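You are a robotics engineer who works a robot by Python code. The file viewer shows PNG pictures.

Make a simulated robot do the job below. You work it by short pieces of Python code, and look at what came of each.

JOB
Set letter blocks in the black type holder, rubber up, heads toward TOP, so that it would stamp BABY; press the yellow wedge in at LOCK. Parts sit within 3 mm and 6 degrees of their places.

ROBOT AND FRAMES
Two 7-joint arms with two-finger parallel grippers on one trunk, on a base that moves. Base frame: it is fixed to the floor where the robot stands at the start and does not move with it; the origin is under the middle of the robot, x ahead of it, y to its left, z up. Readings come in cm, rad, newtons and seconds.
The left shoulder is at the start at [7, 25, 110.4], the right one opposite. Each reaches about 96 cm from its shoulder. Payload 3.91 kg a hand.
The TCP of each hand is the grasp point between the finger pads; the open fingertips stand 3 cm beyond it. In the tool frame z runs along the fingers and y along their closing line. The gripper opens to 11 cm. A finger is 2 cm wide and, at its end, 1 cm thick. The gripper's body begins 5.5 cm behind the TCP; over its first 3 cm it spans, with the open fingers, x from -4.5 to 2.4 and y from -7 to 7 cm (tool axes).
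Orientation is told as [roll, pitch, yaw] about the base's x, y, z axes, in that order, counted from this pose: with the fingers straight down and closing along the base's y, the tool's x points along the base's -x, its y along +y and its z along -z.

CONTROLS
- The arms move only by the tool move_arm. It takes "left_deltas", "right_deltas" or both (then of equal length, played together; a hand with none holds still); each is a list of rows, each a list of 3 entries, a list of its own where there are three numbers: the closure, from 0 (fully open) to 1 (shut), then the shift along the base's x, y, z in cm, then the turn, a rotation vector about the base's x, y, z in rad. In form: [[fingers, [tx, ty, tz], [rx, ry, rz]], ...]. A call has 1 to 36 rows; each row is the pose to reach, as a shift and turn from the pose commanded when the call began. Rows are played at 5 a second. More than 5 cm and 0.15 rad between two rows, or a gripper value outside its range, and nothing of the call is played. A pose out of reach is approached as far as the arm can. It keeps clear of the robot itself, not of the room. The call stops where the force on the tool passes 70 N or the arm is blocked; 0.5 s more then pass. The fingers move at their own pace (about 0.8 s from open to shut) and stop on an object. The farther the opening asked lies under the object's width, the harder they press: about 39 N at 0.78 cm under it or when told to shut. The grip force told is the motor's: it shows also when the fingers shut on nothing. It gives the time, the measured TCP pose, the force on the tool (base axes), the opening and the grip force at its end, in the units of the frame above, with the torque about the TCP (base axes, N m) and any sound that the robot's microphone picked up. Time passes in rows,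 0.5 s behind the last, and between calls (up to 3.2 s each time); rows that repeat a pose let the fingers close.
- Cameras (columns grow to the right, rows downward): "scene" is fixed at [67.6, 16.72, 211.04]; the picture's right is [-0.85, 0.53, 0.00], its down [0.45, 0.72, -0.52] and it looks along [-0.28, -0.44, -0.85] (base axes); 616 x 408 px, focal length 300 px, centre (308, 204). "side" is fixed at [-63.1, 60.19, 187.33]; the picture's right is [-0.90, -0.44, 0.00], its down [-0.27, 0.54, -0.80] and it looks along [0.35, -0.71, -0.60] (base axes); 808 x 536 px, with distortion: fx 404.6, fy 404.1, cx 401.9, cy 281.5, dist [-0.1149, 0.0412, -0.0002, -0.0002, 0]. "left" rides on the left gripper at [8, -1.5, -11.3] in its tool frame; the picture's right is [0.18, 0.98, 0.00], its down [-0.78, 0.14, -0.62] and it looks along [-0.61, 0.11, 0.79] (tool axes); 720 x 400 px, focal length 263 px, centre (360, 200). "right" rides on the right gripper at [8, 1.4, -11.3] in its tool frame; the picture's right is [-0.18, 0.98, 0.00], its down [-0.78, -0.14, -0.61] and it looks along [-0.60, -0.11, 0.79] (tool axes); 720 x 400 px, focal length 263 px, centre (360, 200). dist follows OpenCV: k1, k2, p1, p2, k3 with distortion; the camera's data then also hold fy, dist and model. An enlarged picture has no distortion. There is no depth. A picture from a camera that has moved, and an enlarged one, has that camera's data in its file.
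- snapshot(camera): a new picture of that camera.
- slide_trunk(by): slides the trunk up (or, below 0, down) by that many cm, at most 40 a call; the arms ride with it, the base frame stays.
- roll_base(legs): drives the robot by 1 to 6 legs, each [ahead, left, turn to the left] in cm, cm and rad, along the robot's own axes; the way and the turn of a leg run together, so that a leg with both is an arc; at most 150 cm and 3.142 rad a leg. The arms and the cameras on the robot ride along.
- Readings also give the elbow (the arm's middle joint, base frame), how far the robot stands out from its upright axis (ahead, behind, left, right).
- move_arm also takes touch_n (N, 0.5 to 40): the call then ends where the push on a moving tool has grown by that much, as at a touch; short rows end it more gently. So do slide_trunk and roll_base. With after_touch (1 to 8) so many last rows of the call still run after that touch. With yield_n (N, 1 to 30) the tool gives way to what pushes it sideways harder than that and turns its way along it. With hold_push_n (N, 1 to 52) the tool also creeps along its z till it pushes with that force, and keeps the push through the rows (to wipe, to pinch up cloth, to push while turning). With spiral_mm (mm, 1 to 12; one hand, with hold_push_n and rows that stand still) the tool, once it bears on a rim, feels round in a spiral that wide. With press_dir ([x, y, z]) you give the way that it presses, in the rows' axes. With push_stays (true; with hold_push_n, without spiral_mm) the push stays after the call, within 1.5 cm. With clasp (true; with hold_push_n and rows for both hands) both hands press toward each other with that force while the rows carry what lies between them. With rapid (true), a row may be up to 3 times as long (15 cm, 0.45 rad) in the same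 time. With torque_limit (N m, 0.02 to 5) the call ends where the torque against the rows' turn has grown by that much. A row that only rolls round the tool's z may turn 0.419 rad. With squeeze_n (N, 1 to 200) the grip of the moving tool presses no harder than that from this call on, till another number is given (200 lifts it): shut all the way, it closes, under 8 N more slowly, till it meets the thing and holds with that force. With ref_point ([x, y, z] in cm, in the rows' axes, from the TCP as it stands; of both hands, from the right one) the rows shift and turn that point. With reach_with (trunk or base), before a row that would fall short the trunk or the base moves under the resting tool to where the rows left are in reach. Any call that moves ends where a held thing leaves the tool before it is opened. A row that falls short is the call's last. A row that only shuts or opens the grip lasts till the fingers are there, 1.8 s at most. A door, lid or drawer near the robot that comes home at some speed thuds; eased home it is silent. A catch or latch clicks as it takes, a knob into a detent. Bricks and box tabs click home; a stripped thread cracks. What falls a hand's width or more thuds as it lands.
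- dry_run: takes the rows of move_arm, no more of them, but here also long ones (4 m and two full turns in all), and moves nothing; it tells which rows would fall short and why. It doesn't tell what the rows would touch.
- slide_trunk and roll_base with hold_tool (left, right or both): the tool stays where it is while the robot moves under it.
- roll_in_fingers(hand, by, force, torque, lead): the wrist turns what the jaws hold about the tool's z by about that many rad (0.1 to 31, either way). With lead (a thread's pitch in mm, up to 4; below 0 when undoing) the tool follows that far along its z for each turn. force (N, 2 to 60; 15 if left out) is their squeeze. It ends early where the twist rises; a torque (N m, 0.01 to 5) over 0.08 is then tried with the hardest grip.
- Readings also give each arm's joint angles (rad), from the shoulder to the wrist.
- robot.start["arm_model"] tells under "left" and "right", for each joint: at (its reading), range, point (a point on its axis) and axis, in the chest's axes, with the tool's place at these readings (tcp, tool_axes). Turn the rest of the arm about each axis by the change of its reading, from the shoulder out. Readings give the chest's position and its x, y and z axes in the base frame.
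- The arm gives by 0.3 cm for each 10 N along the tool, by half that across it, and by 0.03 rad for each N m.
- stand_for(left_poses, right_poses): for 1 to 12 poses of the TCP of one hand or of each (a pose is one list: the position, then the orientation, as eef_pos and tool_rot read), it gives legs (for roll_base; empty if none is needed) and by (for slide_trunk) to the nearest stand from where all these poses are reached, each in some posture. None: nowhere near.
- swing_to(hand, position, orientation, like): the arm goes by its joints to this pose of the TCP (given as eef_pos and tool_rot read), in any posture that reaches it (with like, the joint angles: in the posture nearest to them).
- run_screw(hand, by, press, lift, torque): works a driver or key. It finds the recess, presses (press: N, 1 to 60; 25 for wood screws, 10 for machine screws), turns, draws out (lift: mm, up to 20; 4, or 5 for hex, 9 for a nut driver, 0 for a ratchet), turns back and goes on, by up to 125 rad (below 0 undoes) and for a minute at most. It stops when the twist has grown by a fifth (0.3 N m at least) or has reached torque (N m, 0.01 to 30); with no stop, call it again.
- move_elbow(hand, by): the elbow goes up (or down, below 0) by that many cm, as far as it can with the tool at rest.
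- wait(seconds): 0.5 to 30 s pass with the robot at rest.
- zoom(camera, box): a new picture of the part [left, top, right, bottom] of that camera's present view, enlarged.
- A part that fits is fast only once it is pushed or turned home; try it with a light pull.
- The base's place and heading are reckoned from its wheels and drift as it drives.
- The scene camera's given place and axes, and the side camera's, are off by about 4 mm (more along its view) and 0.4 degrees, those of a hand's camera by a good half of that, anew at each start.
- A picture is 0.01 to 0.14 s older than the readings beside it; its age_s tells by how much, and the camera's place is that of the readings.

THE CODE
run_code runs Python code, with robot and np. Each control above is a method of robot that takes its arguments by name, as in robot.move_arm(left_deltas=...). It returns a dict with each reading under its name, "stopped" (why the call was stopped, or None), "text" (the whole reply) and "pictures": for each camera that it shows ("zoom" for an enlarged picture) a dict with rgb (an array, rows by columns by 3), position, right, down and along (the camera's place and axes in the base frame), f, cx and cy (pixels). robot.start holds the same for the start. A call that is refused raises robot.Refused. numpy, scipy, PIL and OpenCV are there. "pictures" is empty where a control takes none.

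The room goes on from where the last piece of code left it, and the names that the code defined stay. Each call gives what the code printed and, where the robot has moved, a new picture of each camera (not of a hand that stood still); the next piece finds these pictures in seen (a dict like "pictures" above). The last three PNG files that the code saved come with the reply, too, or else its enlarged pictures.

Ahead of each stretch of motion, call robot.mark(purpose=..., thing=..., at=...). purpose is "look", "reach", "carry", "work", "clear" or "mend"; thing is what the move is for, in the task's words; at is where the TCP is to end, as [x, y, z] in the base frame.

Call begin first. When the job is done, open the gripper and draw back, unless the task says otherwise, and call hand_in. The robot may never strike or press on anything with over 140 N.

Request:
begin()

```text
The code runs in /workdir/runs/start0.
time: 0.0
left_eef_pos: [51.31, 14.81, 114.51]
left_tool_rot: [0.001, 0.003, 0.0]
left_force: [0.4, 1.0, 0.3]
left_moment: [0.0, 0.02, -0.02]
left_width: 10.99
left_finger_force: 0.0
left_joint angles: [1.759, 0.611, -1.175, 1.815, -1.278, 2.011, -1.84]
left_elbow: [40.16, 46.64, 117.39]
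right_eef_pos: [52.67, -23.89, 113.49]
right_tool_rot: [0.0, 0.001, -0.001]
right_force: [-0.8, -0.5, -0.1]
right_moment: [-0.01, 0.0, -0.01]
right_width: 11.01
right_finger_force: 0.0
right_joint angles: [1.758, 0.808, -1.208, 1.824, -1.302, 2.011, -2.042]
right_elbow: [35.32, -52.67, 116.69]
trunk travel left (down, up): [-53.9, 40.1]
robot x, y, heading: [-0.17, -0.34, -0.002]
stands out: [58.0, 29.0, 54.4, 60.8]
chest position: [0.43, -0.11, 110.41]
chest axes: [[1.0, 0.0, -0.004], [0.0, 1.0, 0.0003], [0.004, -0.0003, 1.0]]
at 0 s; pictures: scene, right, left, side
```

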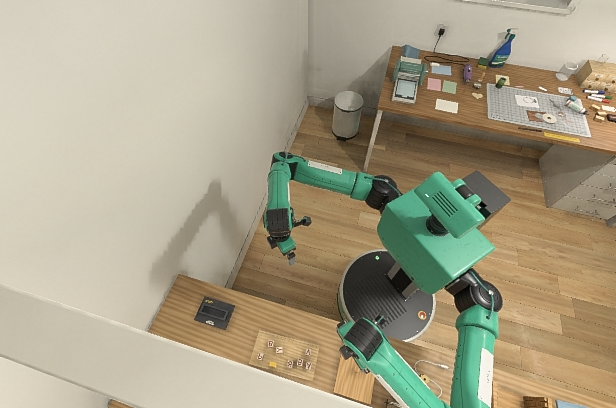

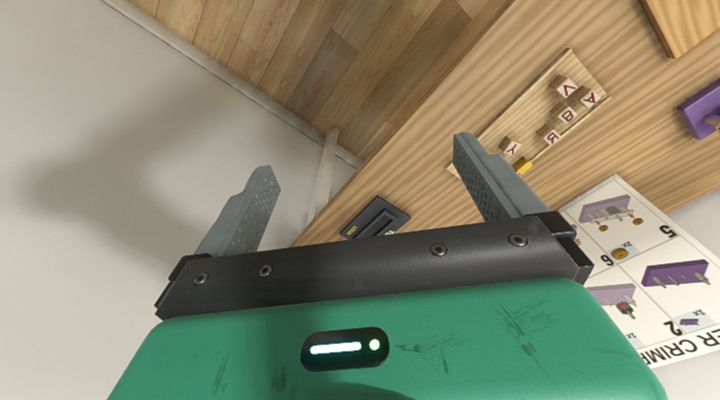

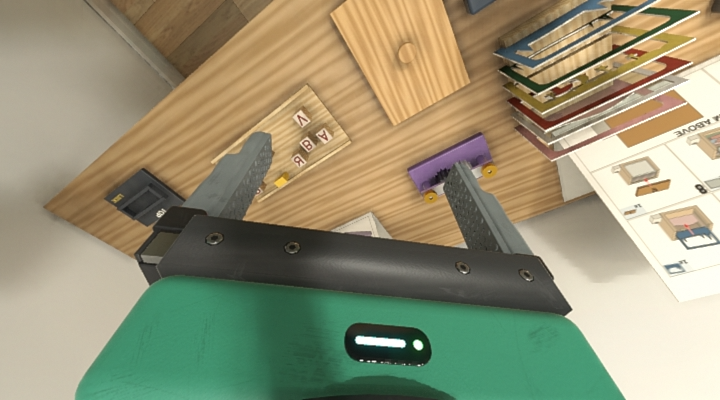

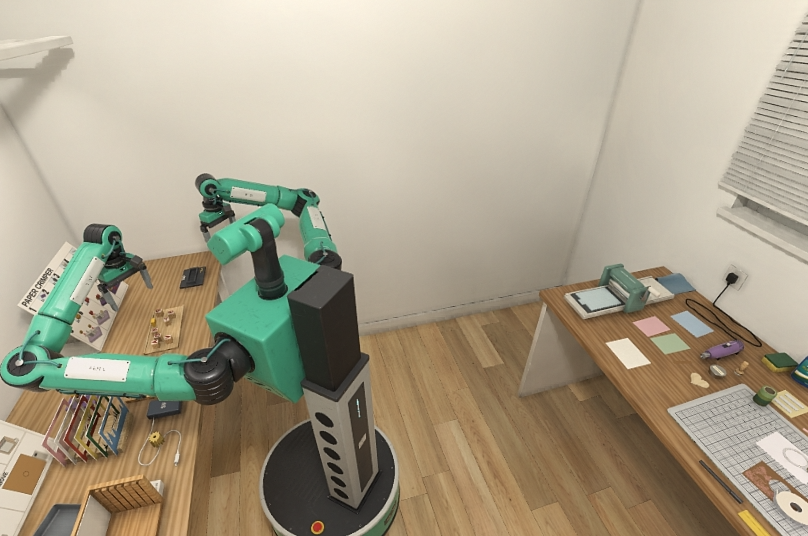

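```python
from PIL import Image
import cv2
print(robot.start.keys())
for k,v in robot.start['pictures'].items():
    print(k,{a:(b if a!='rgb' else b.shape) for a,b in v.items()})
z1=robot.zoom(camera='scene',box=[240,320,330,390])
z2=robot.zoom(camera='scene',box=[180,285,250,340])
z3=robot.zoom(camera='side',box=[130,255,220,365])
for z in (z1,z2,z3):
    print({a:(b if a!='rgb' else b.shape) for a,b in z['pictures']['zoom'].items()})
print(robot.start['arm_model'])
```

```text
dict_keys(['stopped', 'text', 'time', 'left_eef_pos', 'left_tool_rot', 'left_force', 'left_moment', 'left_width', 'left_finger_force', 'left_joint angles', 'left_elbow', 'right_eef_pos', 'right_tool_rot', 'right_force', 'right_moment', 'right_width', 'right_finger_force', 'right_joint angles', 'right_elbow', 'trunk travel left (down, up)', 'robot x, y, heading', 'stands out', 'chest position', 'chest axes', 'pictures', 'arm_model'])
scene {'position': array([ 67.6 ,  16.72, 211.04]), 'right': array([-0.8484,  0.5294,  0.    ]), 'down': array([ 0.4513,  0.7233, -0.5227]), 'along': array([-0.2767, -0.4434, -0.8525]), 'f': 300.0, 'cx': 308.0, 'cy': 204.0, 'age_s': 0.041, 'rgb': (408, 616, 3)}
right {'position': array([ 44.74, -22.54, 124.93]), 'right': array([0.1779, 0.984 , 0.0014]), 'down': array([ 0.7752, -0.141 ,  0.6158]), 'along': array([ 0.6062, -0.1085, -0.7879]), 'f': 263.4, 'cx': 360.0, 'cy': 200.0, 'age_s': 0.024, 'rgb': (400, 720, 3)}
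left {'position': array([ 43.38,  13.37, 125.94]), 'right': array([-0.1779,  0.9841,  0.0016]), 'down': array([0.7764, 0.1393, 0.6146]), 'along': array([ 0.6046,  0.1106, -0.7889]), 'f': 263.4, 'cx': 360.0, 'cy': 200.0, 'age_s': 0.043, 'rgb': (400, 720, 3)}
side {'position': array([-63.1 ,  60.19, 187.33]), 'right': array([-0.897, -0.442,  0.   ]), 'down': array([-0.2674,  0.5426, -0.7963]), 'along': array([ 0.352 , -0.7143, -0.6049]), 'f': 404.6, 'cx': 401.9, 'cy': 281.5, 'fy': 404.1, 'dist': array([-0.1149,  0.0412, -0.0002, -0.0002,  0.    ]), 'model': 'radial', 'age_s': 0.025, 'rgb': (536, 808, 3)}
{'position': array([ 67.6 ,  16.72, 211.04]), 'right': array([-0.8484,  0.5294,  0.    ]), 'down': array([ 0.4513,  0.7233, -0.5227]), 'along': array([-0.2767, -0.4434, -0.8525]), 'f': 1748.7, 'cx': 442.1, 'cy': -676.1, 'age_s': 0.041, 'rgb': (408, 616, 3)}
{'position': array([ 67.6 ,  16.72, 211.04]), 'right': array([-0.8484,  0.5294,  0.    ]), 'down': array([ 0.4513,  0.7233, -0.5227]), 'along': array([-0.2767, -0.4434, -0.8525]), 'f': 2225.6, 'cx': 997.9, 'cy': -600.9, 'age_s': 0.041, 'rgb': (408, 616, 3)}
{'position': array([-63.1 ,  60.19, 187.33]), 'right': array([-0.897, -0.442,  0.   ]), 'down': array([-0.2674,  0.5426, -0.7963]), 'along': array([ 0.352 , -0.7143, -0.6049]), 'f': 1881.0, 'cx': 1502.1, 'cy': 129.0, 'age_s': 0.025, 'rgb': (539, 808, 3)}
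{'left': {'at': [1.75929, 0.60999, -1.1753, 1.81444, -1.27758, 2.01044, -1.84028], 'range': [[-1.15192, 2.96706], [-0.40143, 2.56563], [-2.56563, 2.56563], [0.03491, 2.51327], [-2.86234, 2.86234], [-2.00713, 2.00713], [-3.00197, 3.00197]], 'point': [[6.56, 17.48, 0.05], [6.56, 25.04, 0.05], [16.21, 31.91, 1.93], [39.63, 46.44, 7.27], [44.22, 36.86, 12.87], [50.21, 14.92, 23.63], [50.25, 14.92, 18.13]], 'axis': [[0.0, -1.0, 0.0003], [-0.1912, 0.0003, 0.9815], [-0.8045, -0.573, -0.1566], [0.3931, -0.316, -0.8635], [-0.238, 0.8721, -0.4275], [0.9639, 0.2663, 0.0066], [-0.007, 0.0003, 1.0]], 'slides': [False, False, False, False, False, False, False], 'tcp': [50.34, 14.92, 4.63], 'tool_axes': [[-1.0, -0.0001, -0.007], [-0.0001, 1.0, -0.0003], [0.007, -0.0003, -1.0]]}, 'right': {'at': [1.7579, 0.80826, -1.20794, 1.82404, -1.30149, 2.01079, -2.04186], 'range': [[-1.15192, 2.96706], [-0.40143, 2.56563], [-2.56563, 2.56563], [0.03491, 2.51327], [-2.86234, 2.86234], [-2.00713, 2.00713], [-3.00197, 3.00197]], 'point': [[6.56, -17.4, 0.07], [6.56, -24.96, 0.07], [14.7, -33.64, 1.65], [34.88, -52.59, 6.28], [41.32, -44.12, 11.85], [51.57, -23.83, 22.63], [51.6, -23.83, 17.13]], 'axis': [[0.0, -1.0, 0.0003], [0.19, -0.0003, -0.9818], [0.6782, -0.723, 0.1315], [-0.4295, -0.2448, 0.8692], [0.4074, 0.8065, 0.4285], [-0.8912, 0.4536, -0.0065], [0.0071, -0.0004, -1.0]], 'slides': [False, False, False, False, False, False, False], 'tcp': [51.7, -23.84, 3.63], 'tool_axes': [[-1.0, -0.0003, -0.0071], [-0.0003, 1.0, -0.0004], [0.0071, -0.0004, -1.0]]}}
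at 0 s; pictures: 002_zoom.png, 003_zoom.png, 004_zoom.png
```

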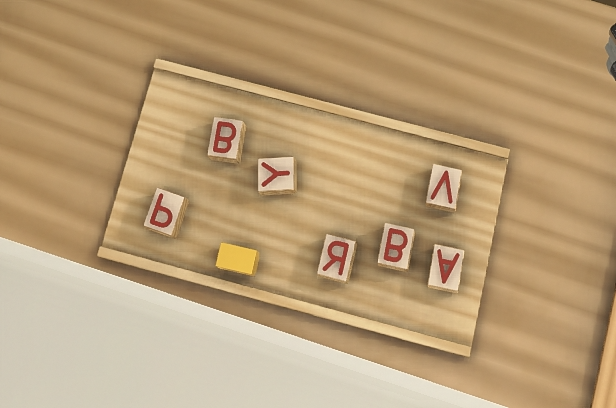

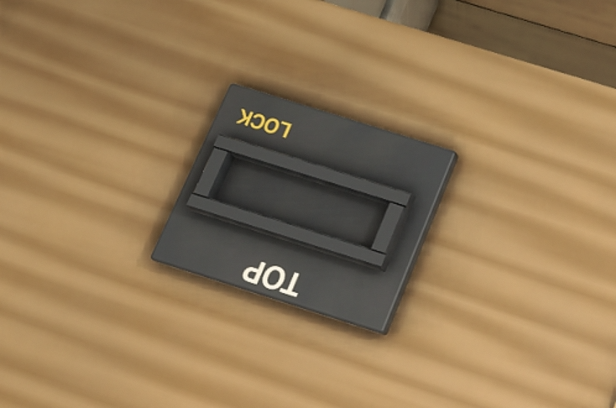

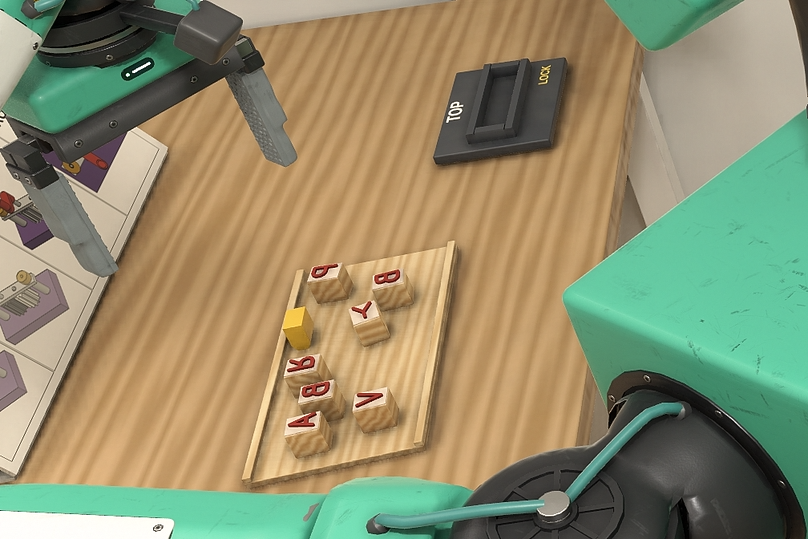

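```python
def ray(cam,u,v):
    if 'dist' in cam and cam['dist'] is not None:
        K=np.array([[cam['f'],0,cam['cx']],[0,cam.get('fy',cam['f']),cam['cy']],[0,0,1]])
        x,y=cv2.undistortPoints(np.array([[[u,v]]],float),K,np.array(cam['dist']))[0,0]
    else:
        x=(u-cam['cx'])/cam['f']; y=(v-cam['cy'])/cam['f']
    d=np.array(cam['along'])+x*np.array(cam['right'])+y*np.array(cam['down'])
    return np.array(cam['position'],float),d/np.linalg.norm(d)
def onz(cam,u,v,z):
    p,d=ray(cam,u,v); return p+d*(z-p[2])/d[2]
def tri(obs):
    A=np.zeros((3,3));b=np.zeros(3);R=[]
    for c,u,v in obs:
        p,d=ray(c,u,v);M=np.eye(3)-np.outer(d,d);A+=M;b+=M@p;R.append((M,p))
    X=np.linalg.solve(A,b)
    return X,[float(np.linalg.norm(M@(X-p))) for M,p in R]
def proj(cam,X):
    X=np.array(X,float)-cam['position']
    z=X@cam['along']
    return np.stack([cam['cx']+cam['f']*(X@cam['right'])/z,cam['cy']+cam['f']*(X@cam['down'])/z],-1)
def Z(camera,box):
    return robot.zoom(camera=camera,box=box)['pictures']['zoom']
np.set_printoptions(precision=3,suppress=True)
c1=z1['pictures']['zoom'];c2=z2['pictures']['zoom'];c3=z3['pictures']['zoom']
s_h=Z('side',[174,260,214,294])
s_t=Z('side',[140,303,185,356])
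r_t=Z('right',[480,60,620,180])
for c in (s_h,s_t,r_t): print(c['f'],c['cx'],c['cy'],c['rgb'].shape)
```

```text
5678.8 3410.8 334.6 (539, 808, 3)
3890.9 2801.5 -214.5 (539, 808, 3)
878.0 -273.3 466.7 (400, 720, 3)
at 0 s; pictures: 005_zoom.png, 006_zoom.png, 007_zoom.png
```

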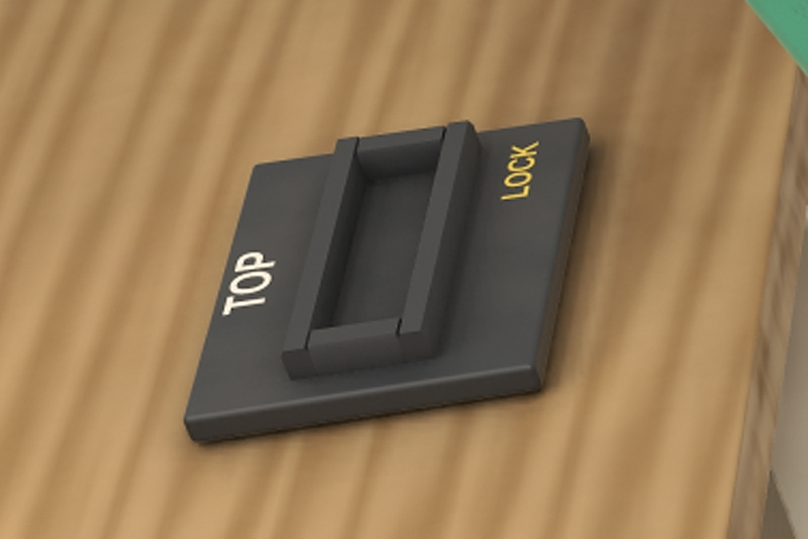

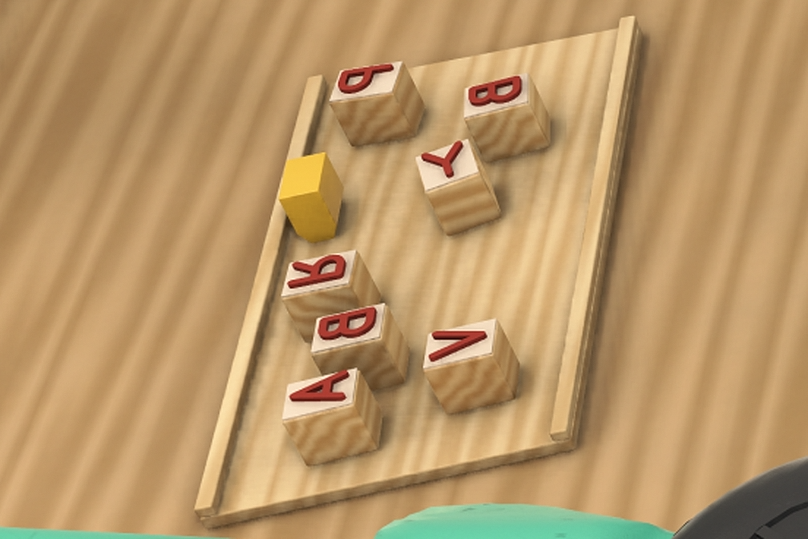

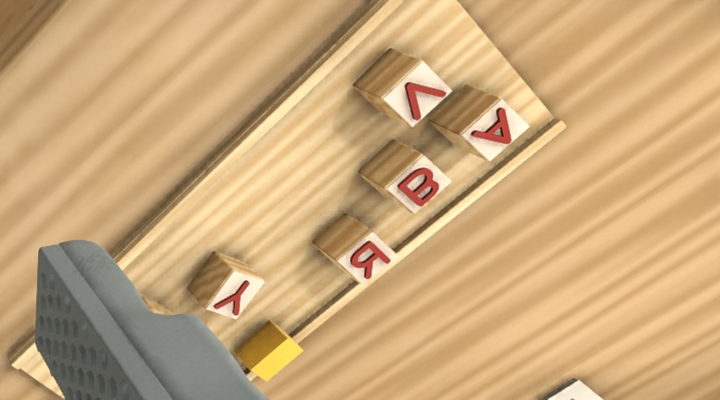

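```python
print('holder plate top corners')
for a,b in [((232,84),(583,118)),((458,152),(534,365)),((387,332),(185,417)),((152,257),(254,165))]:
    print(tri([(c2,*a),(s_h,*b)]))
print('frame outer top')
for a,b in [((218,136),(471,121)),((411,193),(423,330)),((384,266),(283,351)),((187,205),(338,139))]:
    print(tri([(c2,*a),(s_h,*b)]))
print('letters')
for n,a,b,c in [('V',(444,184),(461,344),(420,95)),('A',(447,267),(320,387),(497,128)),('B2',(396,244),(350,323),(419,183)),('R',(336,256),(318,271),(366,259)),('Y',(276,173),(443,160),(233,294)),('W',(236,257),(305,175),(277,358))]:
    print(n,tri([(c1,*a),(s_t,*b)]),tri([(c1,*a),(s_t,*b),(r_t,*c)]))
for n,a,b in [('B1',(225,137),(496,90)),('P',(163,210),(366,78))]:
    print(n,tri([(c1,*a),(s_t,*b)]))
sc_a=Z('scene',[250,335,290,372])
sc_b=Z('scene',[282,340,322,377])
l_t=Z('left',[250,90,360,200])
```

```text
holder plate top corners
(array([ 87.413, -35.415,  80.414]), [0.18580141082912263, 0.18580141082911458])
(array([ 77.887, -24.942,  80.64 ]), [0.22267663282423186, 0.22267663282422223])
(array([ 85.187, -18.249,  80.76 ]), [0.2636222553081686, 0.2636222553081881])
(array([ 94.766, -28.759,  80.485]), [0.1691966437067466, 0.16919664370673543])
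frame outer top
(array([ 89.011, -32.686,  81.497]), [0.21592011804305875, 0.21592011804306954])
(array([ 80.991, -23.917,  81.687]), [0.17715868521041522, 0.17715868521041644])
(array([ 83.821, -21.143,  81.796]), [0.21310963034278485, 0.21310963034278418])
(array([ 91.869, -29.987,  81.618]), [0.19838324829415582, 0.19838324829417725])
letters
V (array([61.097,  6.463, 82.675]), [0.19485974783818316, 0.19485974783819004]) (array([61.216,  6.516, 82.871]), [0.15319005292756074, 0.34462583658908535, 0.31659487394914865])
A (array([63.466, 10.565, 83.02 ]), [0.3229563584652558, 0.32295635846524484]) (array([63.551, 10.548, 83.026]), [0.32304552948712467, 0.33923093817972433, 0.1301211317562015])
B2 (array([65.59 ,  7.73 , 82.865]), [0.27645866930738094, 0.2764586693073775]) (array([65.666,  7.741, 82.954]), [0.256849040069625, 0.3258492529816355, 0.1746233115578443])
R (array([69.264,  6.3  , 82.771]), [0.2273348738730894, 0.22733487387308068]) (array([69.372,  6.301, 82.878]), [0.22571231574067416, 0.29551819451367106, 0.2369920327137708])
Y (array([70.196,  0.025, 82.937]), [0.20745169430622856, 0.20745169430622967]) (array([70.297, -0.016, 82.932]), [0.23738357739684568, 0.21199104687002535, 0.15286940389856804])
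W (array([74.792,  2.86 , 82.574]), [0.26634815499043474, 0.26634815499042874]) (array([74.8  ,  2.935, 82.824]), [0.21331754989164334, 0.3766287973955597, 0.2293685636371679])
B1 (array([72.016, -3.744, 82.848]), [0.25549536792737726, 0.2554953679273745])
P (array([77.562, -2.039, 82.696]), [0.23350085446434407, 0.23350085446434762])
at 0 s; pictures: 008_zoom.png, 009_zoom.png, 010_zoom.png
```

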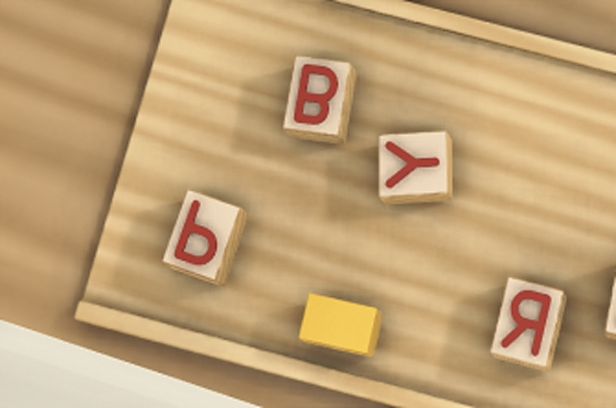

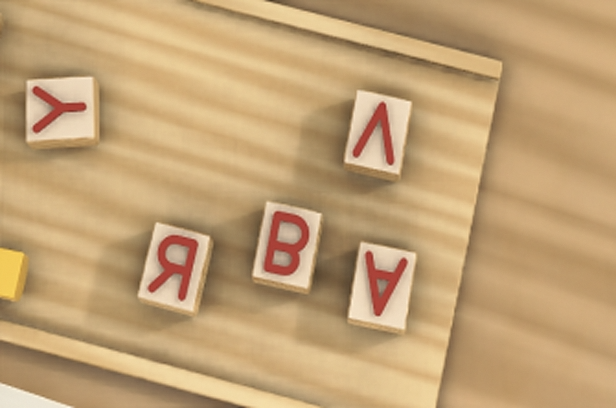

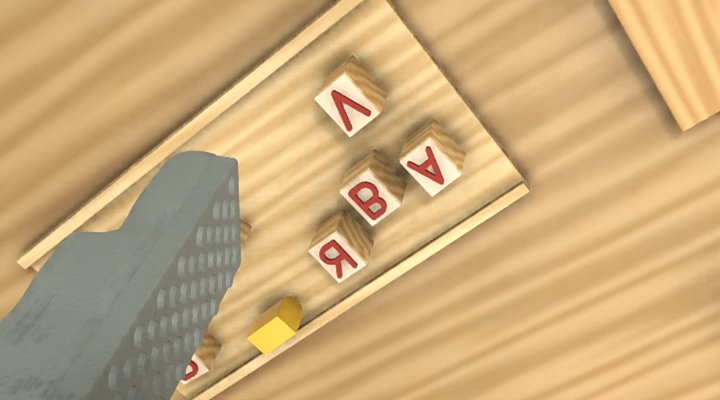

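```python
def ortho(cam,c,z,half,ang=0.0,px=800,grid=1.0,name=None):
    # view from above, picture up = direction ang
    up=np.array([np.cos(ang),np.sin(ang),0]);rt=np.array([np.sin(ang),-np.cos(ang),0])
    s=px/(2*half)
    U,V=np.meshgrid((np.arange(px)-px/2)/s,(px/2-np.arange(px))/s)
    X=np.array([c[0],c[1],z])+U[...,None]*rt+V[...,None]*up
    uv=proj(cam,X).astype(np.float32)
    im=cv2.remap(np.ascontiguousarray(cam['rgb']),uv[...,0]-0.5,uv[...,1]-0.5,cv2.INTER_CUBIC)
    if grid:
        ov=im.copy()
        for g in np.arange(-np.floor(half/grid)*grid,half,grid):
            k=int(round(px/2+g*s))
            col=(0,0,255) if abs(g)<1e-6 else (0,200,255)
            cv2.line(ov,(k,0),(k,px),col,1);cv2.line(ov,(0,k),(px,k),col,1)
        im=cv2.addWeighted(ov,0.35,im,0.65,0)
    if name: Image.fromarray(im).save(name)
    return im
sc=robot.start['pictures']['scene'];sd=robot.start['pictures']['side']
print('desk',[onz(sc,u,v,79.5) for u,v in [(180,274),(149,330),(330,322),(440,352)]])
print('wall foot',[onz(sc,u,v,0) for u,v in [(231,288),(307,105),(270,195)]])
ang=np.radians(42.5)
ortho(c2,[86.4,-26.9],81.65,8,ang,name='h.png')
ortho(c1,[69,3],82.7,13,ang,name='t.png');
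ortho(sc,[50,0],79.5,80,0,grid=10,name='room.png');
```

```text
desk [array([ 93.327, -50.842,  79.5  ]), array([112.079, -34.839,  79.5  ]), array([47.535,  1.792, 79.5  ]), array([16.973, 34.059, 79.5  ])]
wall foot [array([ 81.845, -62.882,   0.   ]), array([ -63.616, -195.513,    0.   ]), array([  21.505, -117.486,    0.   ])]
at 0 s; pictures: h.png, t.png, room.png
```

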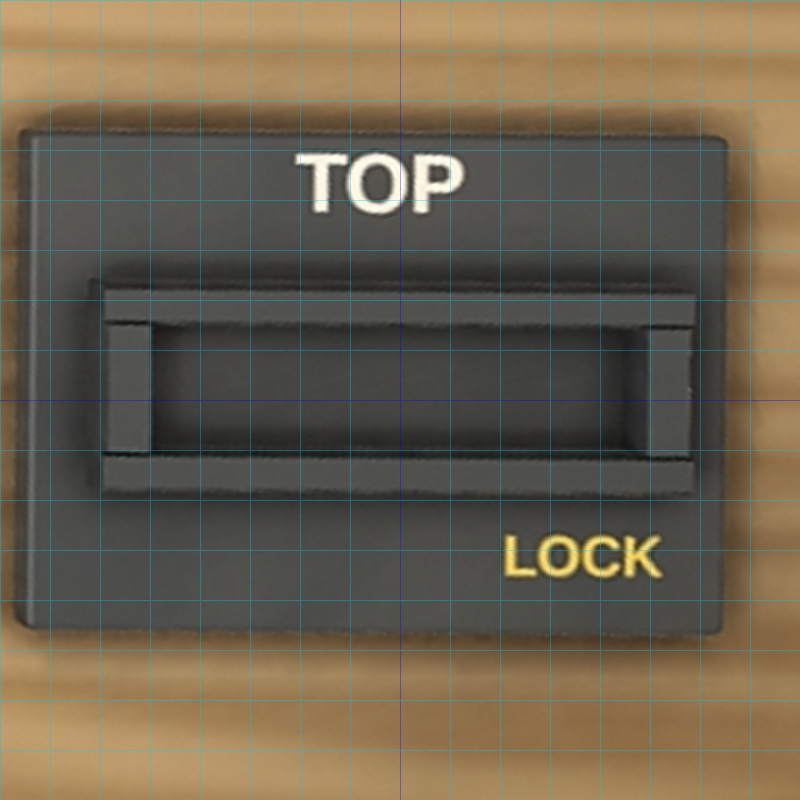

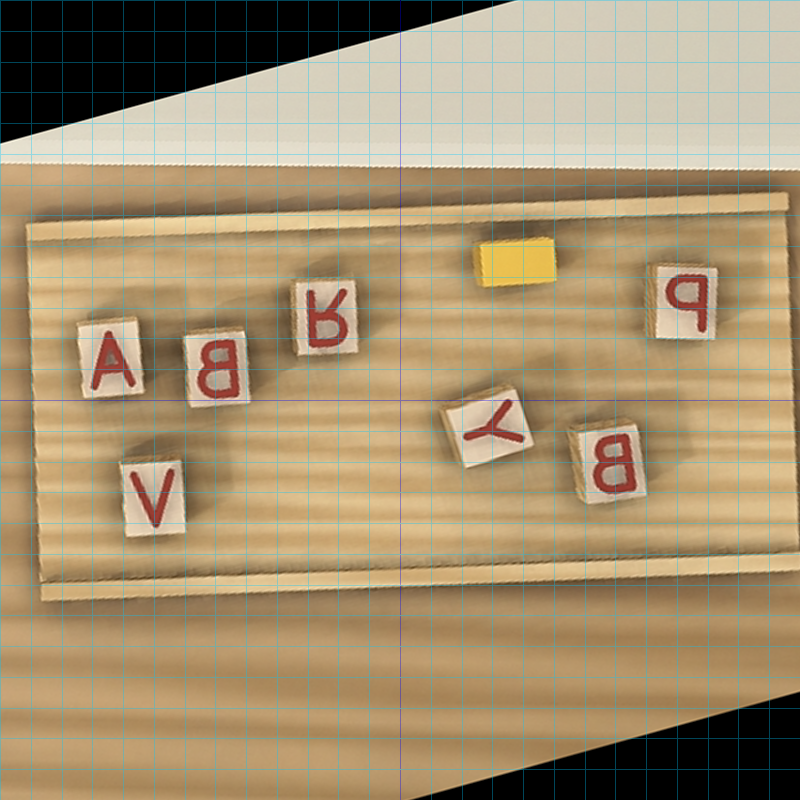

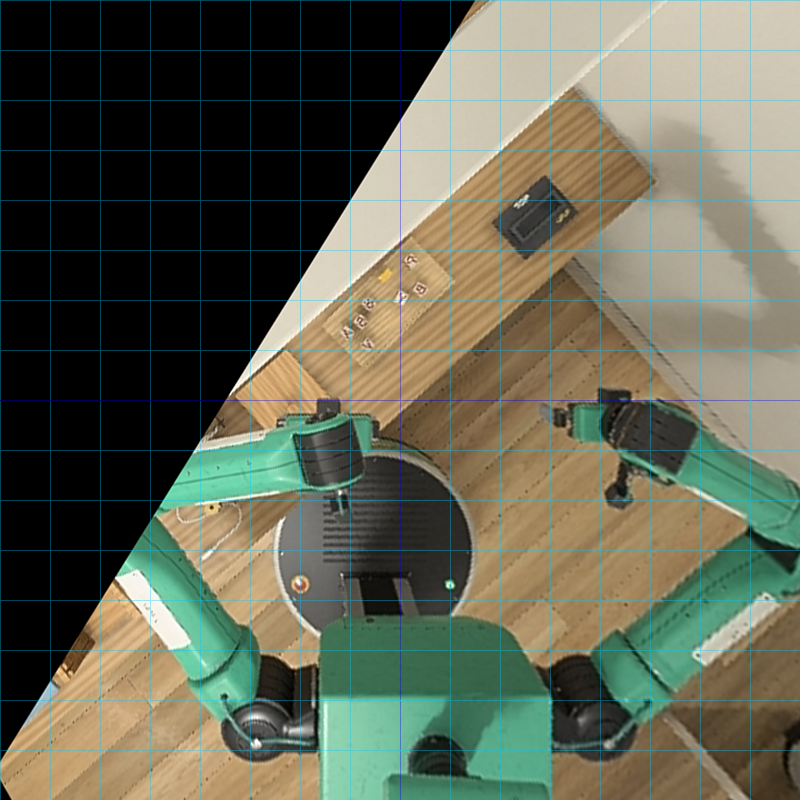

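```python
s_f=Z('side',[10,370,200,536])
s_w=Z('side',[146,314,162,330])
l_w=Z('left',[268,168,296,194])
print(robot.stand_for(right_poses=[[89.5,-30,85,0,0,-0.84],[63.5,10.5,85,0,0,-0.8],[70.2,0,85,0,0,-2.1]]))
```

```text
{'stopped': None, 'text': 'legs: [[22.5, 0.0, 0.0]]\nby: 0.0', 'legs': [[22.5, 0.0, 0.0]], 'by': 0.0, 'pictures': {}}
at 0 s; pictures: scene, side, 011_zoom.png, 012_zoom.png, 013_zoom.png
```

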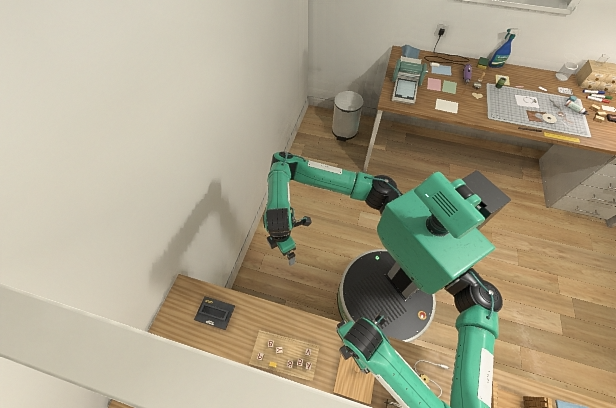

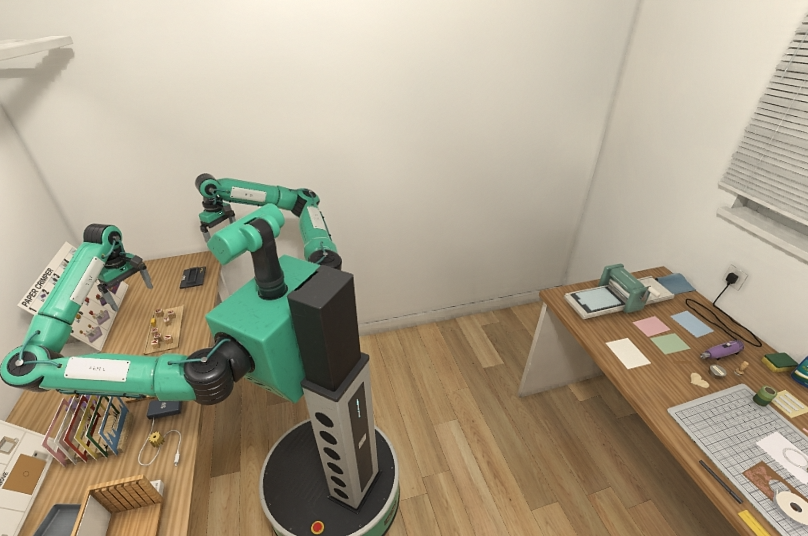

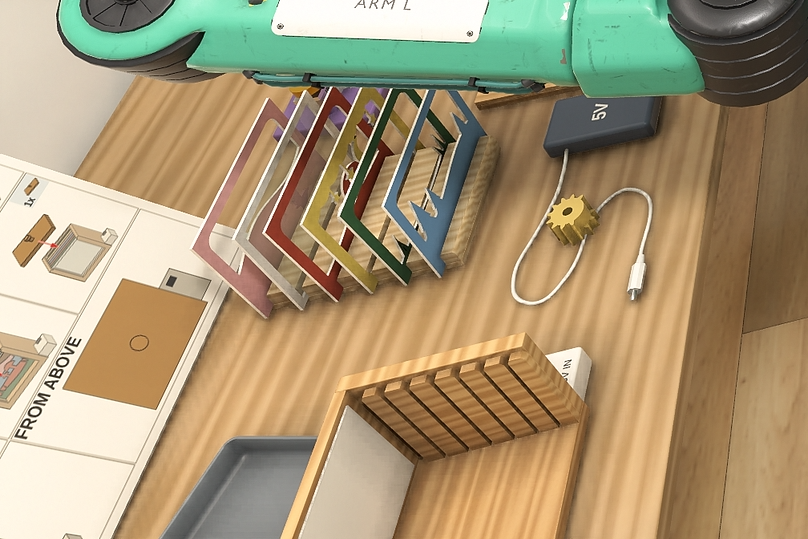

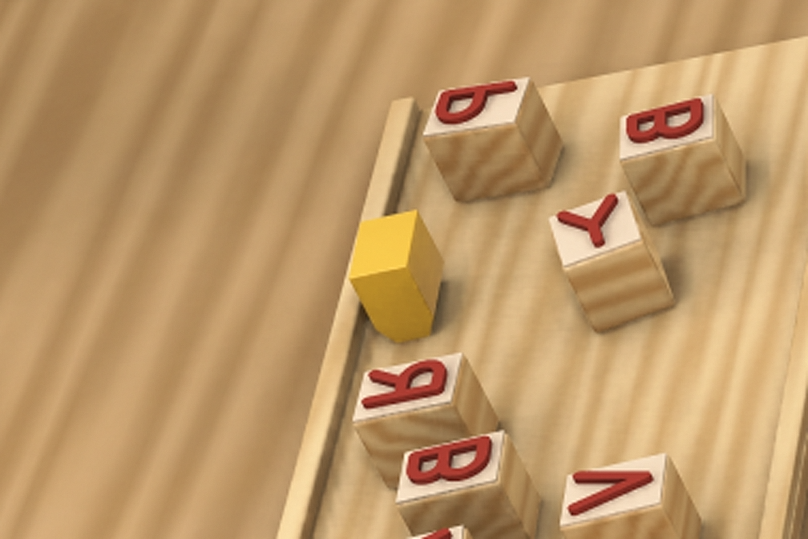

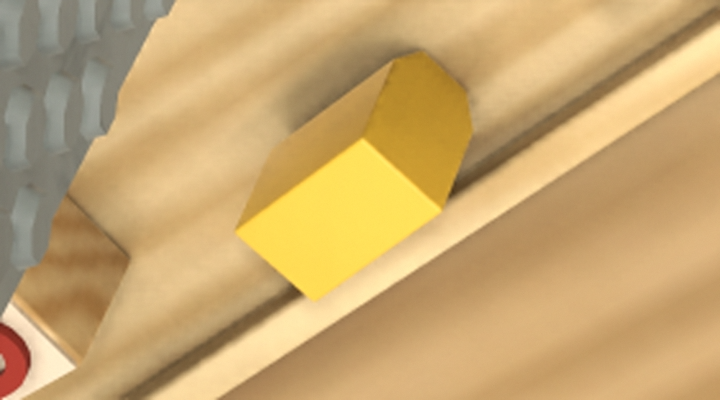

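```python
U=np.array([np.cos(np.radians(42)),np.sin(np.radians(42)),0]);V=np.array([-U[1],U[0],0])
print('board foot',[(onz(c3,*p,79.5)@U,onz(c3,*p,79.5)@V) for p in [(168,148),(15,478)]])
sc_h0=Z('scene',[190,293,240,333])
robot.mark(purpose='reach',thing='letter blocks in the tray',at=[63.6,3.2,113.5])
r=robot.roll_base(legs=[[4.2,-9.2,0.61]])
print(r['text'])
```

```text
board foot [(np.float64(75.6855170945594), np.float64(-80.7388780671984)), (np.float64(75.7545891451965), np.float64(-38.147389917350324))]
time: 2.2
left_eef_pos: [39.97, 34.17, 114.65]
left_tool_rot: [0.0, 0.002, 0.616]
left_force: [-0.1, 0.6, -0.1]
left_moment: [0.0, 0.01, -0.02]
left_width: 10.99
left_finger_force: 0.1
left_joint angles: [1.759, 0.611, -1.175, 1.815, -1.276, 2.011, -1.84]
left_elbow: [12.61, 53.61, 117.36]
right_eef_pos: [63.65, 3.15, 113.54]
right_tool_rot: [0.0, 0.002, 0.616]
right_force: [0.2, 0.6, -0.5]
right_moment: [0.02, -0.02, -0.02]
right_width: 11.01
right_finger_force: 0.1
right_joint angles: [1.758, 0.808, -1.208, 1.824, -1.3, 2.011, -2.042]
right_elbow: [66.09, -30.12, 116.95]
trunk travel left (down, up): [-53.9, 40.1]
robot x, y, heading: [6.93, -7.77, 0.615]
stands out: [58.0, 29.0, 54.3, 60.8]
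chest position: [7.05, -7.34, 110.41]
chest axes: [[0.8163, 0.5777, -0.0038], [-0.5777, 0.8163, 0.0004], [0.0034, 0.0019, 1.0]]
at 2 s; pictures: scene, right, left, side, 016_zoom.png
```

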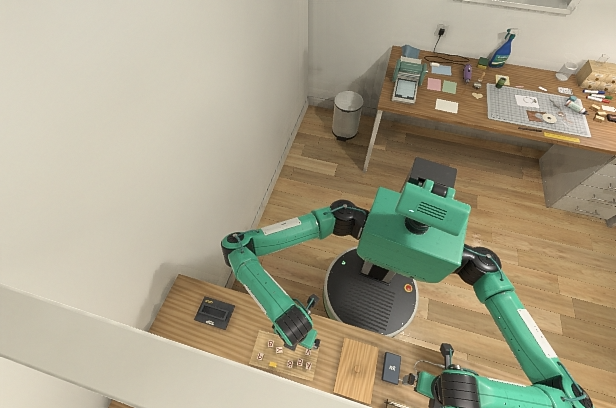

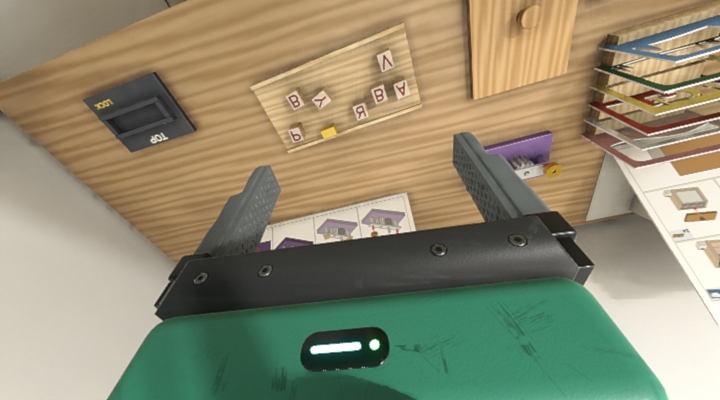

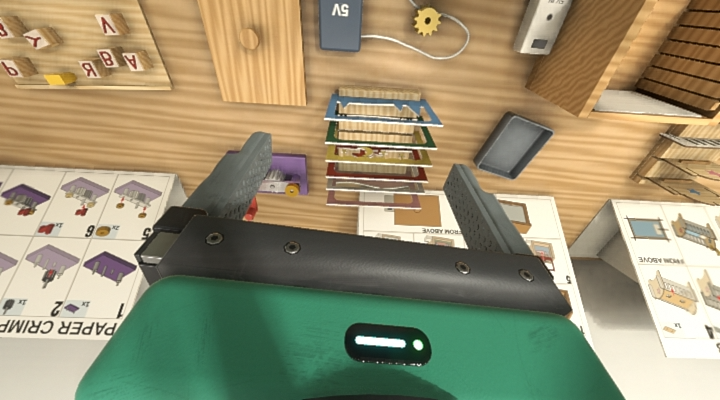

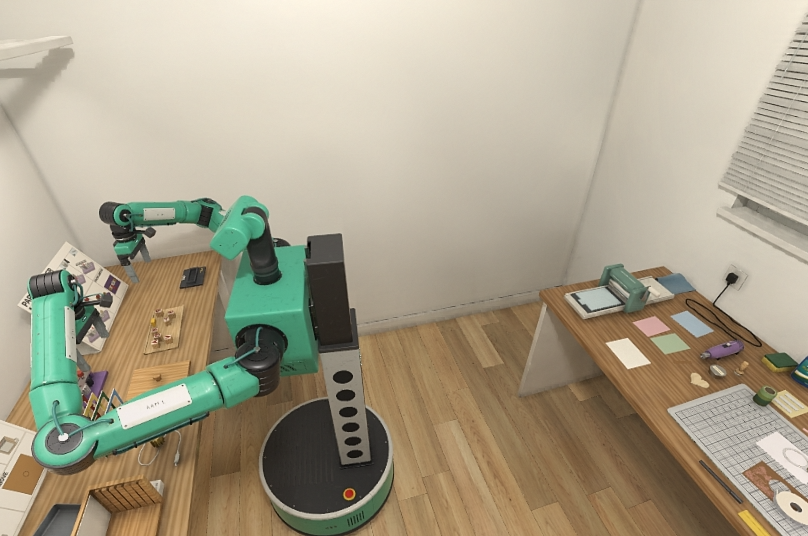

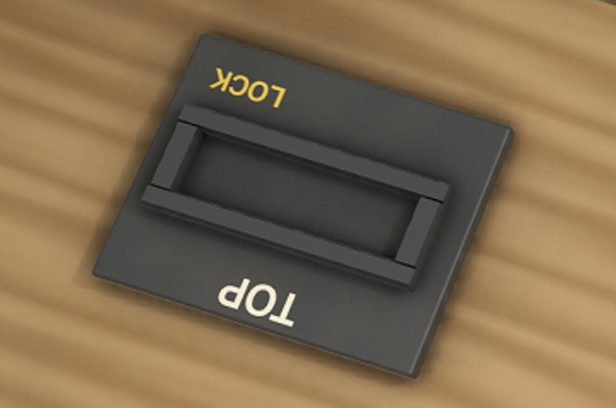

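```python
st0=r
v0_t=Z('right',[280,50,420,150])
v0_h=Z('right',[80,68,200,155])
v0_b=Z('right',[280,85,345,145])
for c in (v0_t,v0_h,v0_b): print({a:(b if a!='rgb' else b.shape) for a,b in c.items()})
```

```text
{'position': array([ 56.2 ,  -0.37, 125.  ]), 'right': array([-0.423,  0.906,  0.001]), 'down': array([0.716, 0.333, 0.614]), 'along': array([ 0.556,  0.26 , -0.79 ]), 'f': 1053.6, 'cx': 400.0, 'cy': 600.0, 'age_s': 0.027, 'rgb': (400, 720, 3)}
{'position': array([ 56.2 ,  -0.37, 125.  ]), 'right': array([-0.423,  0.906,  0.001]), 'down': array([0.716, 0.333, 0.614]), 'along': array([ 0.556,  0.26 , -0.79 ]), 'f': 1211.0, 'cx': 1371.5, 'cy': 606.9, 'age_s': 0.027, 'rgb': (400, 720, 3)}
{'position': array([ 56.2 ,  -0.37, 125.  ]), 'right': array([-0.423,  0.906,  0.001]), 'down': array([0.716, 0.333, 0.614]), 'along': array([ 0.556,  0.26 , -0.79 ]), 'f': 1756.0, 'cx': 676.7, 'cy': 766.7, 'age_s': 0.027, 'rgb': (400, 720, 3)}
at 2 s; pictures: 019_zoom.png, 020_zoom.png, 021_zoom.png
```

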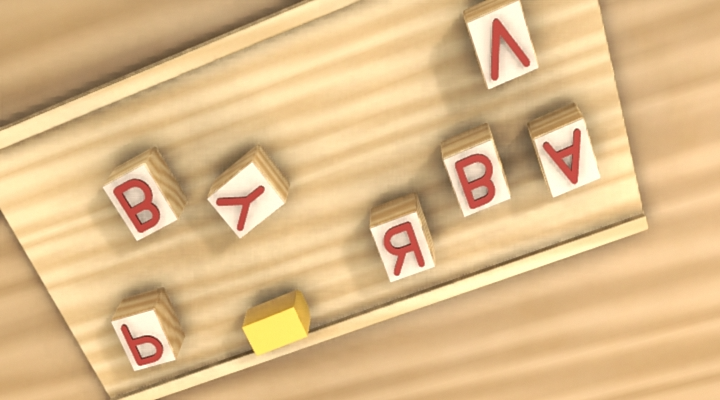

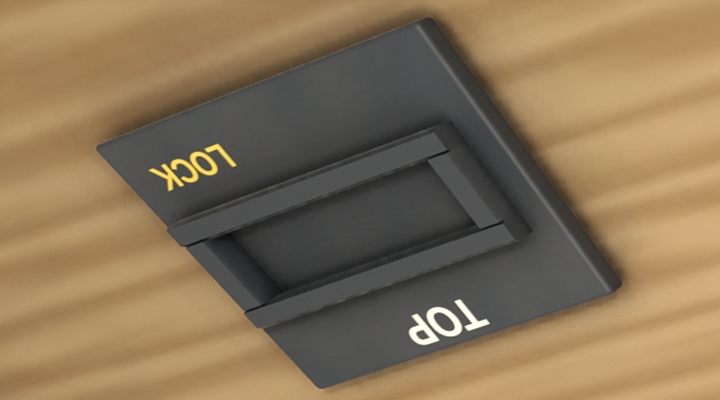

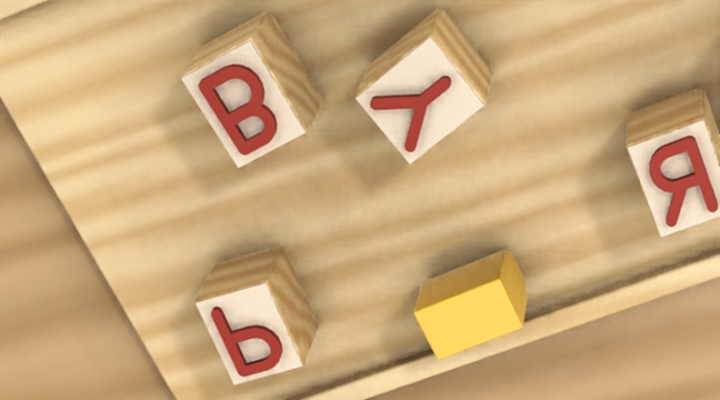

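```python
from scipy.ndimage import map_coordinates, gaussian_filter
from scipy.optimize import least_squares
from scipy.spatial.transform import Rotation as Rot
def edge_line(img,p,q,rng=5,sign=0,t0=0.12,t1=0.88,n=30):
    p=np.array(p,float);q=np.array(q,float);d=(q-p)/np.linalg.norm(q-p);nr=np.array([-d[1],d[0]])
    ss=np.arange(-rng,rng+.01,0.1);pts=[]
    for t in np.linspace(t0,t1,n):
        c=p+t*(q-p);P=c+ss[:,None]*nr
        pr=map_coordinates(img,[P[:,1]-.5,P[:,0]-.5],order=3,mode='nearest',prefilter=False)
        g=np.gradient(pr); g=np.abs(g) if sign==0 else sign*g
        pts.append((t,ss[np.argmax(g)]))
    pts=np.array(pts)
    f=least_squares(lambda x:x[0]+x[1]*(pts[:,0]-.5)-pts[:,1],[np.median(pts[:,1]),0],loss='cauchy',f_scale=0.4)
    a,b=f.x
    return p+nr*(a-b/2),q+nr*(a+b/2),float(np.median(np.abs(f.fun)))
def inter(l1,l2):
    h=lambda l:np.cross([*l[0],1],[*l[1],1]);x=np.cross(h(l1),h(l2));return x[:2]/x[2]
def chan(cam,kind):
    a=cam['rgb'].astype(float)
    if kind=='white': g=a[...,2]
    elif kind=='yellow': g=a[...,1]-a[...,2]
    else: g=a.mean(2)
    return gaussian_filter(g,1.0)
def quad(cam,cs,kind='white',rng=5):
    img=chan(cam,kind);cs=np.array(cs,float)
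    for it in range(2):
        ctr=cs.mean(0);L=[]
        for i in range(4):
            p,q=cs[i],cs[(i+1)%4];d=q-p;nr=np.array([-d[1],d[0]])
            L.append(edge_line(img,p,q,rng if it==0 else 3,sign=np.sign(nr@(ctr-p))))
        cs=np.array([inter(L[i-1],L[i]) for i in range(4)])
    return cs
def rect(cam,cs,z):
    # corners order: foot-a, foot-b, head-b, head-a
    P=np.array([onz(cam,*c,z) for c in cs]);h=(P[2]+P[3]-P[0]-P[1])/2;w=(P[1]+P[2]-P[0]-P[3])/2
    a1=np.degrees(np.arctan2(h[1],h[0]));a2=np.degrees(np.arctan2(w[1],w[0]));a2=a1+((a2-a1)%180-90)
    return np.array([*P.mean(0),np.linalg.norm(w),np.linalg.norm(h),a1,a2])
Q={}
Q['B1',0]=(v0_b,quad(v0_b,[(182,77),(252,41),(305,132),(240,167)]))
Q['Y',0]=(v0_b,quad(v0_b,[(432,36),(486,103),(410,164),(357,98)]))
Q['P',0]=(v0_b,quad(v0_b,[(196,303),(267,283),(302,366),(234,385)]))
Q['W',0]=(v0_b,quad(v0_b,[(500,279),(523,326),(439,359),(415,312)],'yellow'))
Q['B2',0]=(v0_t,quad(v0_t,[(445,159),(493,144),(510,201),(464,216)]))
Q['A',0]=(v0_t,quad(v0_t,[(534,140),(583,123),(599,180),(552,196)]))
for k,(c,cs) in Q.items(): print(k,rect(c,cs,82.75))
print([onz(v0_h,*p,81.65) for p in [(166,228),(437,130),(514,238),(259,328)]])

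def smooth(t): return t*t*(3-2*t)
cmd={'p':np.array(st0['right_eef_pos'],float),'yaw':0.616,'g':0.0}
def G(w): return float(1-w/11.0)
def path_rows(pts,yaw,g=None,n=None,vmax=4.0,wmax=0.14,yr=(0,1),gr=(0,1),hold=0):
    # Bezier through control points pts (after the current one), eased
    P=np.array([cmd['p']]+[np.array(p,float) for p in pts])
    ts=np.linspace(0,1,400);B=np.repeat(P[None],400,0)
    while B.shape[1]>1: B=B[:,:-1]*(1-ts[:,None,None])+B[:,1:]*ts[:,None,None]
    B=B[:,0];s=np.r_[0,np.cumsum(np.linalg.norm(np.diff(B,axis=0),axis=1))]
    dy=yaw-cmd['yaw'];g=cmd['g'] if g is None else g
    if n is None: n=int(max(2,np.ceil(1.5*s[-1]/vmax),np.ceil(1.5*abs(dy)/wmax/(yr[1]-yr[0]))))
    rows=[]
    for i in range(1,n+1):
        t=i/n;p=np.array([np.interp(smooth(t)*s[-1],s,B[:,k]) for k in range(3)]) if s[-1]>1e-9 else P[0]
        ty=smooth(np.clip((t-yr[0])/(yr[1]-yr[0]),0,1));tg=np.clip((t-gr[0])/(gr[1]-gr[0]),0,1)
        rows.append([float(cmd['g']+(g-cmd['g'])*tg),(p-cmd['p']).tolist(),[0,0,float(dy*ty)]])
    return rows+[rows[-1]]*hold
def play(rows,**kw):
    global last
    r=robot.move_arm(right_deltas=rows,**kw);last=r
    if r['stopped'] is None:
        cmd['p']=cmd['p']+np.array(rows[-1][1]);cmd['yaw']+=rows[-1][2][2]
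    else:
        cmd['p']=np.array(r['right_eef_pos'],float);cmd['yaw']=r['right_tool_rot'][2]
    cmd['g']=rows[-1][0]
    print('\n'.join(l for l in r['text'].split('\n') if not l.startswith(('left_','stands','chest axes','trunk'))));print('cmd',cmd)
    return r
b=rect(*Q['B1',0],82.75)
rows=path_rows([[b[0],b[1],100],[b[0],b[1],89.5]],np.radians(b[5]-90),G(3.8))
print(len(rows),robot.dry_run(right_deltas=rows)['text'])
print(robot.dry_run(right_deltas=[rows[-1],[0.6,(np.array([89.5,-30,85])-cmd['p']).tolist(),[0,0,-0.84-0.616]],[0.6,(np.array([70.2,0,85])-cmd['p']).tolist(),[0,0,-2.1-0.616]]])['text'])
```

```text
('B1', 0) [72.361 -4.029 82.75   1.936  2.326 50.764 51.005]
('Y', 0) [ 70.527  -0.309  82.75    1.927   2.337 -28.533 -28.86 ]
('P', 0) [77.867 -2.259 82.75   1.941  2.339 40.965 40.709]
('W', 0) [ 75.119   2.663  82.75    1.416   2.437 -43.221 -43.468]
('B2', 0) [65.932  7.544 82.75   1.974  2.371 46.727 45.735]
('A', 0) [63.816 10.327 82.75   1.948  2.361 47.809 47.587]
[array([ 89.398, -33.282,  81.65 ]), array([ 81.402, -24.322,  81.65 ]), array([ 84.454, -21.791,  81.65 ]), array([ 92.445, -30.557,  81.65 ])]
14 every row is in reach
every row is in reach
at 2 s; pictures: scene, side
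```

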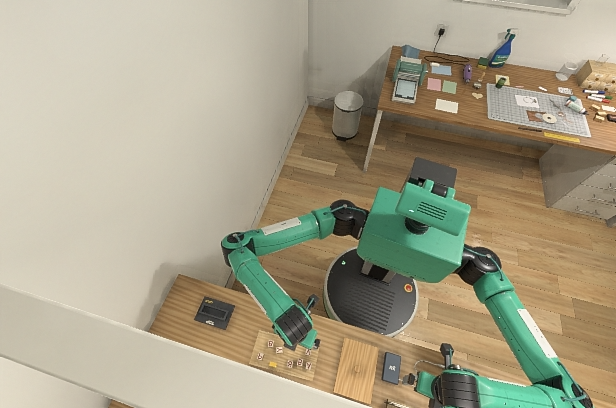

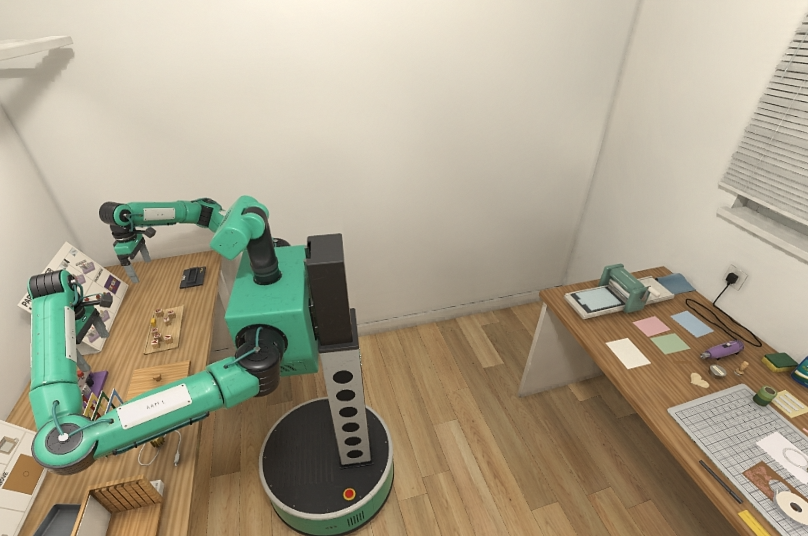

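```python
robot.mark(purpose='reach',thing='letter block B',at=[float(b[0]),float(b[1]),84.8])
st1=play(rows)
v1=robot.snapshot(camera='right')['pictures']['right']
print(proj(v1,[b[0],b[1],82.75]))
v1_b=Z('right',[260,70,440,230])
```

```text
time: 6.2
right_eef_pos: [72.17, -3.94, 89.7]
right_tool_rot: [-0.003, 0.003, -0.685]
right_force: [0.0, -0.2, 0.0]
right_moment: [0.01, 0.01, 0.0]
right_width: 3.8
right_finger_force: 0.1
right_joint angles: [1.597, 1.082, -1.644, 1.866, -1.574, 1.517, -1.059]
right_elbow: [63.64, -40.23, 110.8]
right joints allow a turn about the tool's z of: [4.014, -1.92]
robot x, y, heading: [6.92, -7.77, 0.613]
chest position: [7.06, -7.37, 110.41]
cmd {'p': array([72.361, -4.029, 89.5  ]), 'yaw': -0.6847911192535033, 'g': 0.6545454545454545}
[360.778 136.531]
at 6 s; pictures: scene, right, side, 027_zoom.png
```

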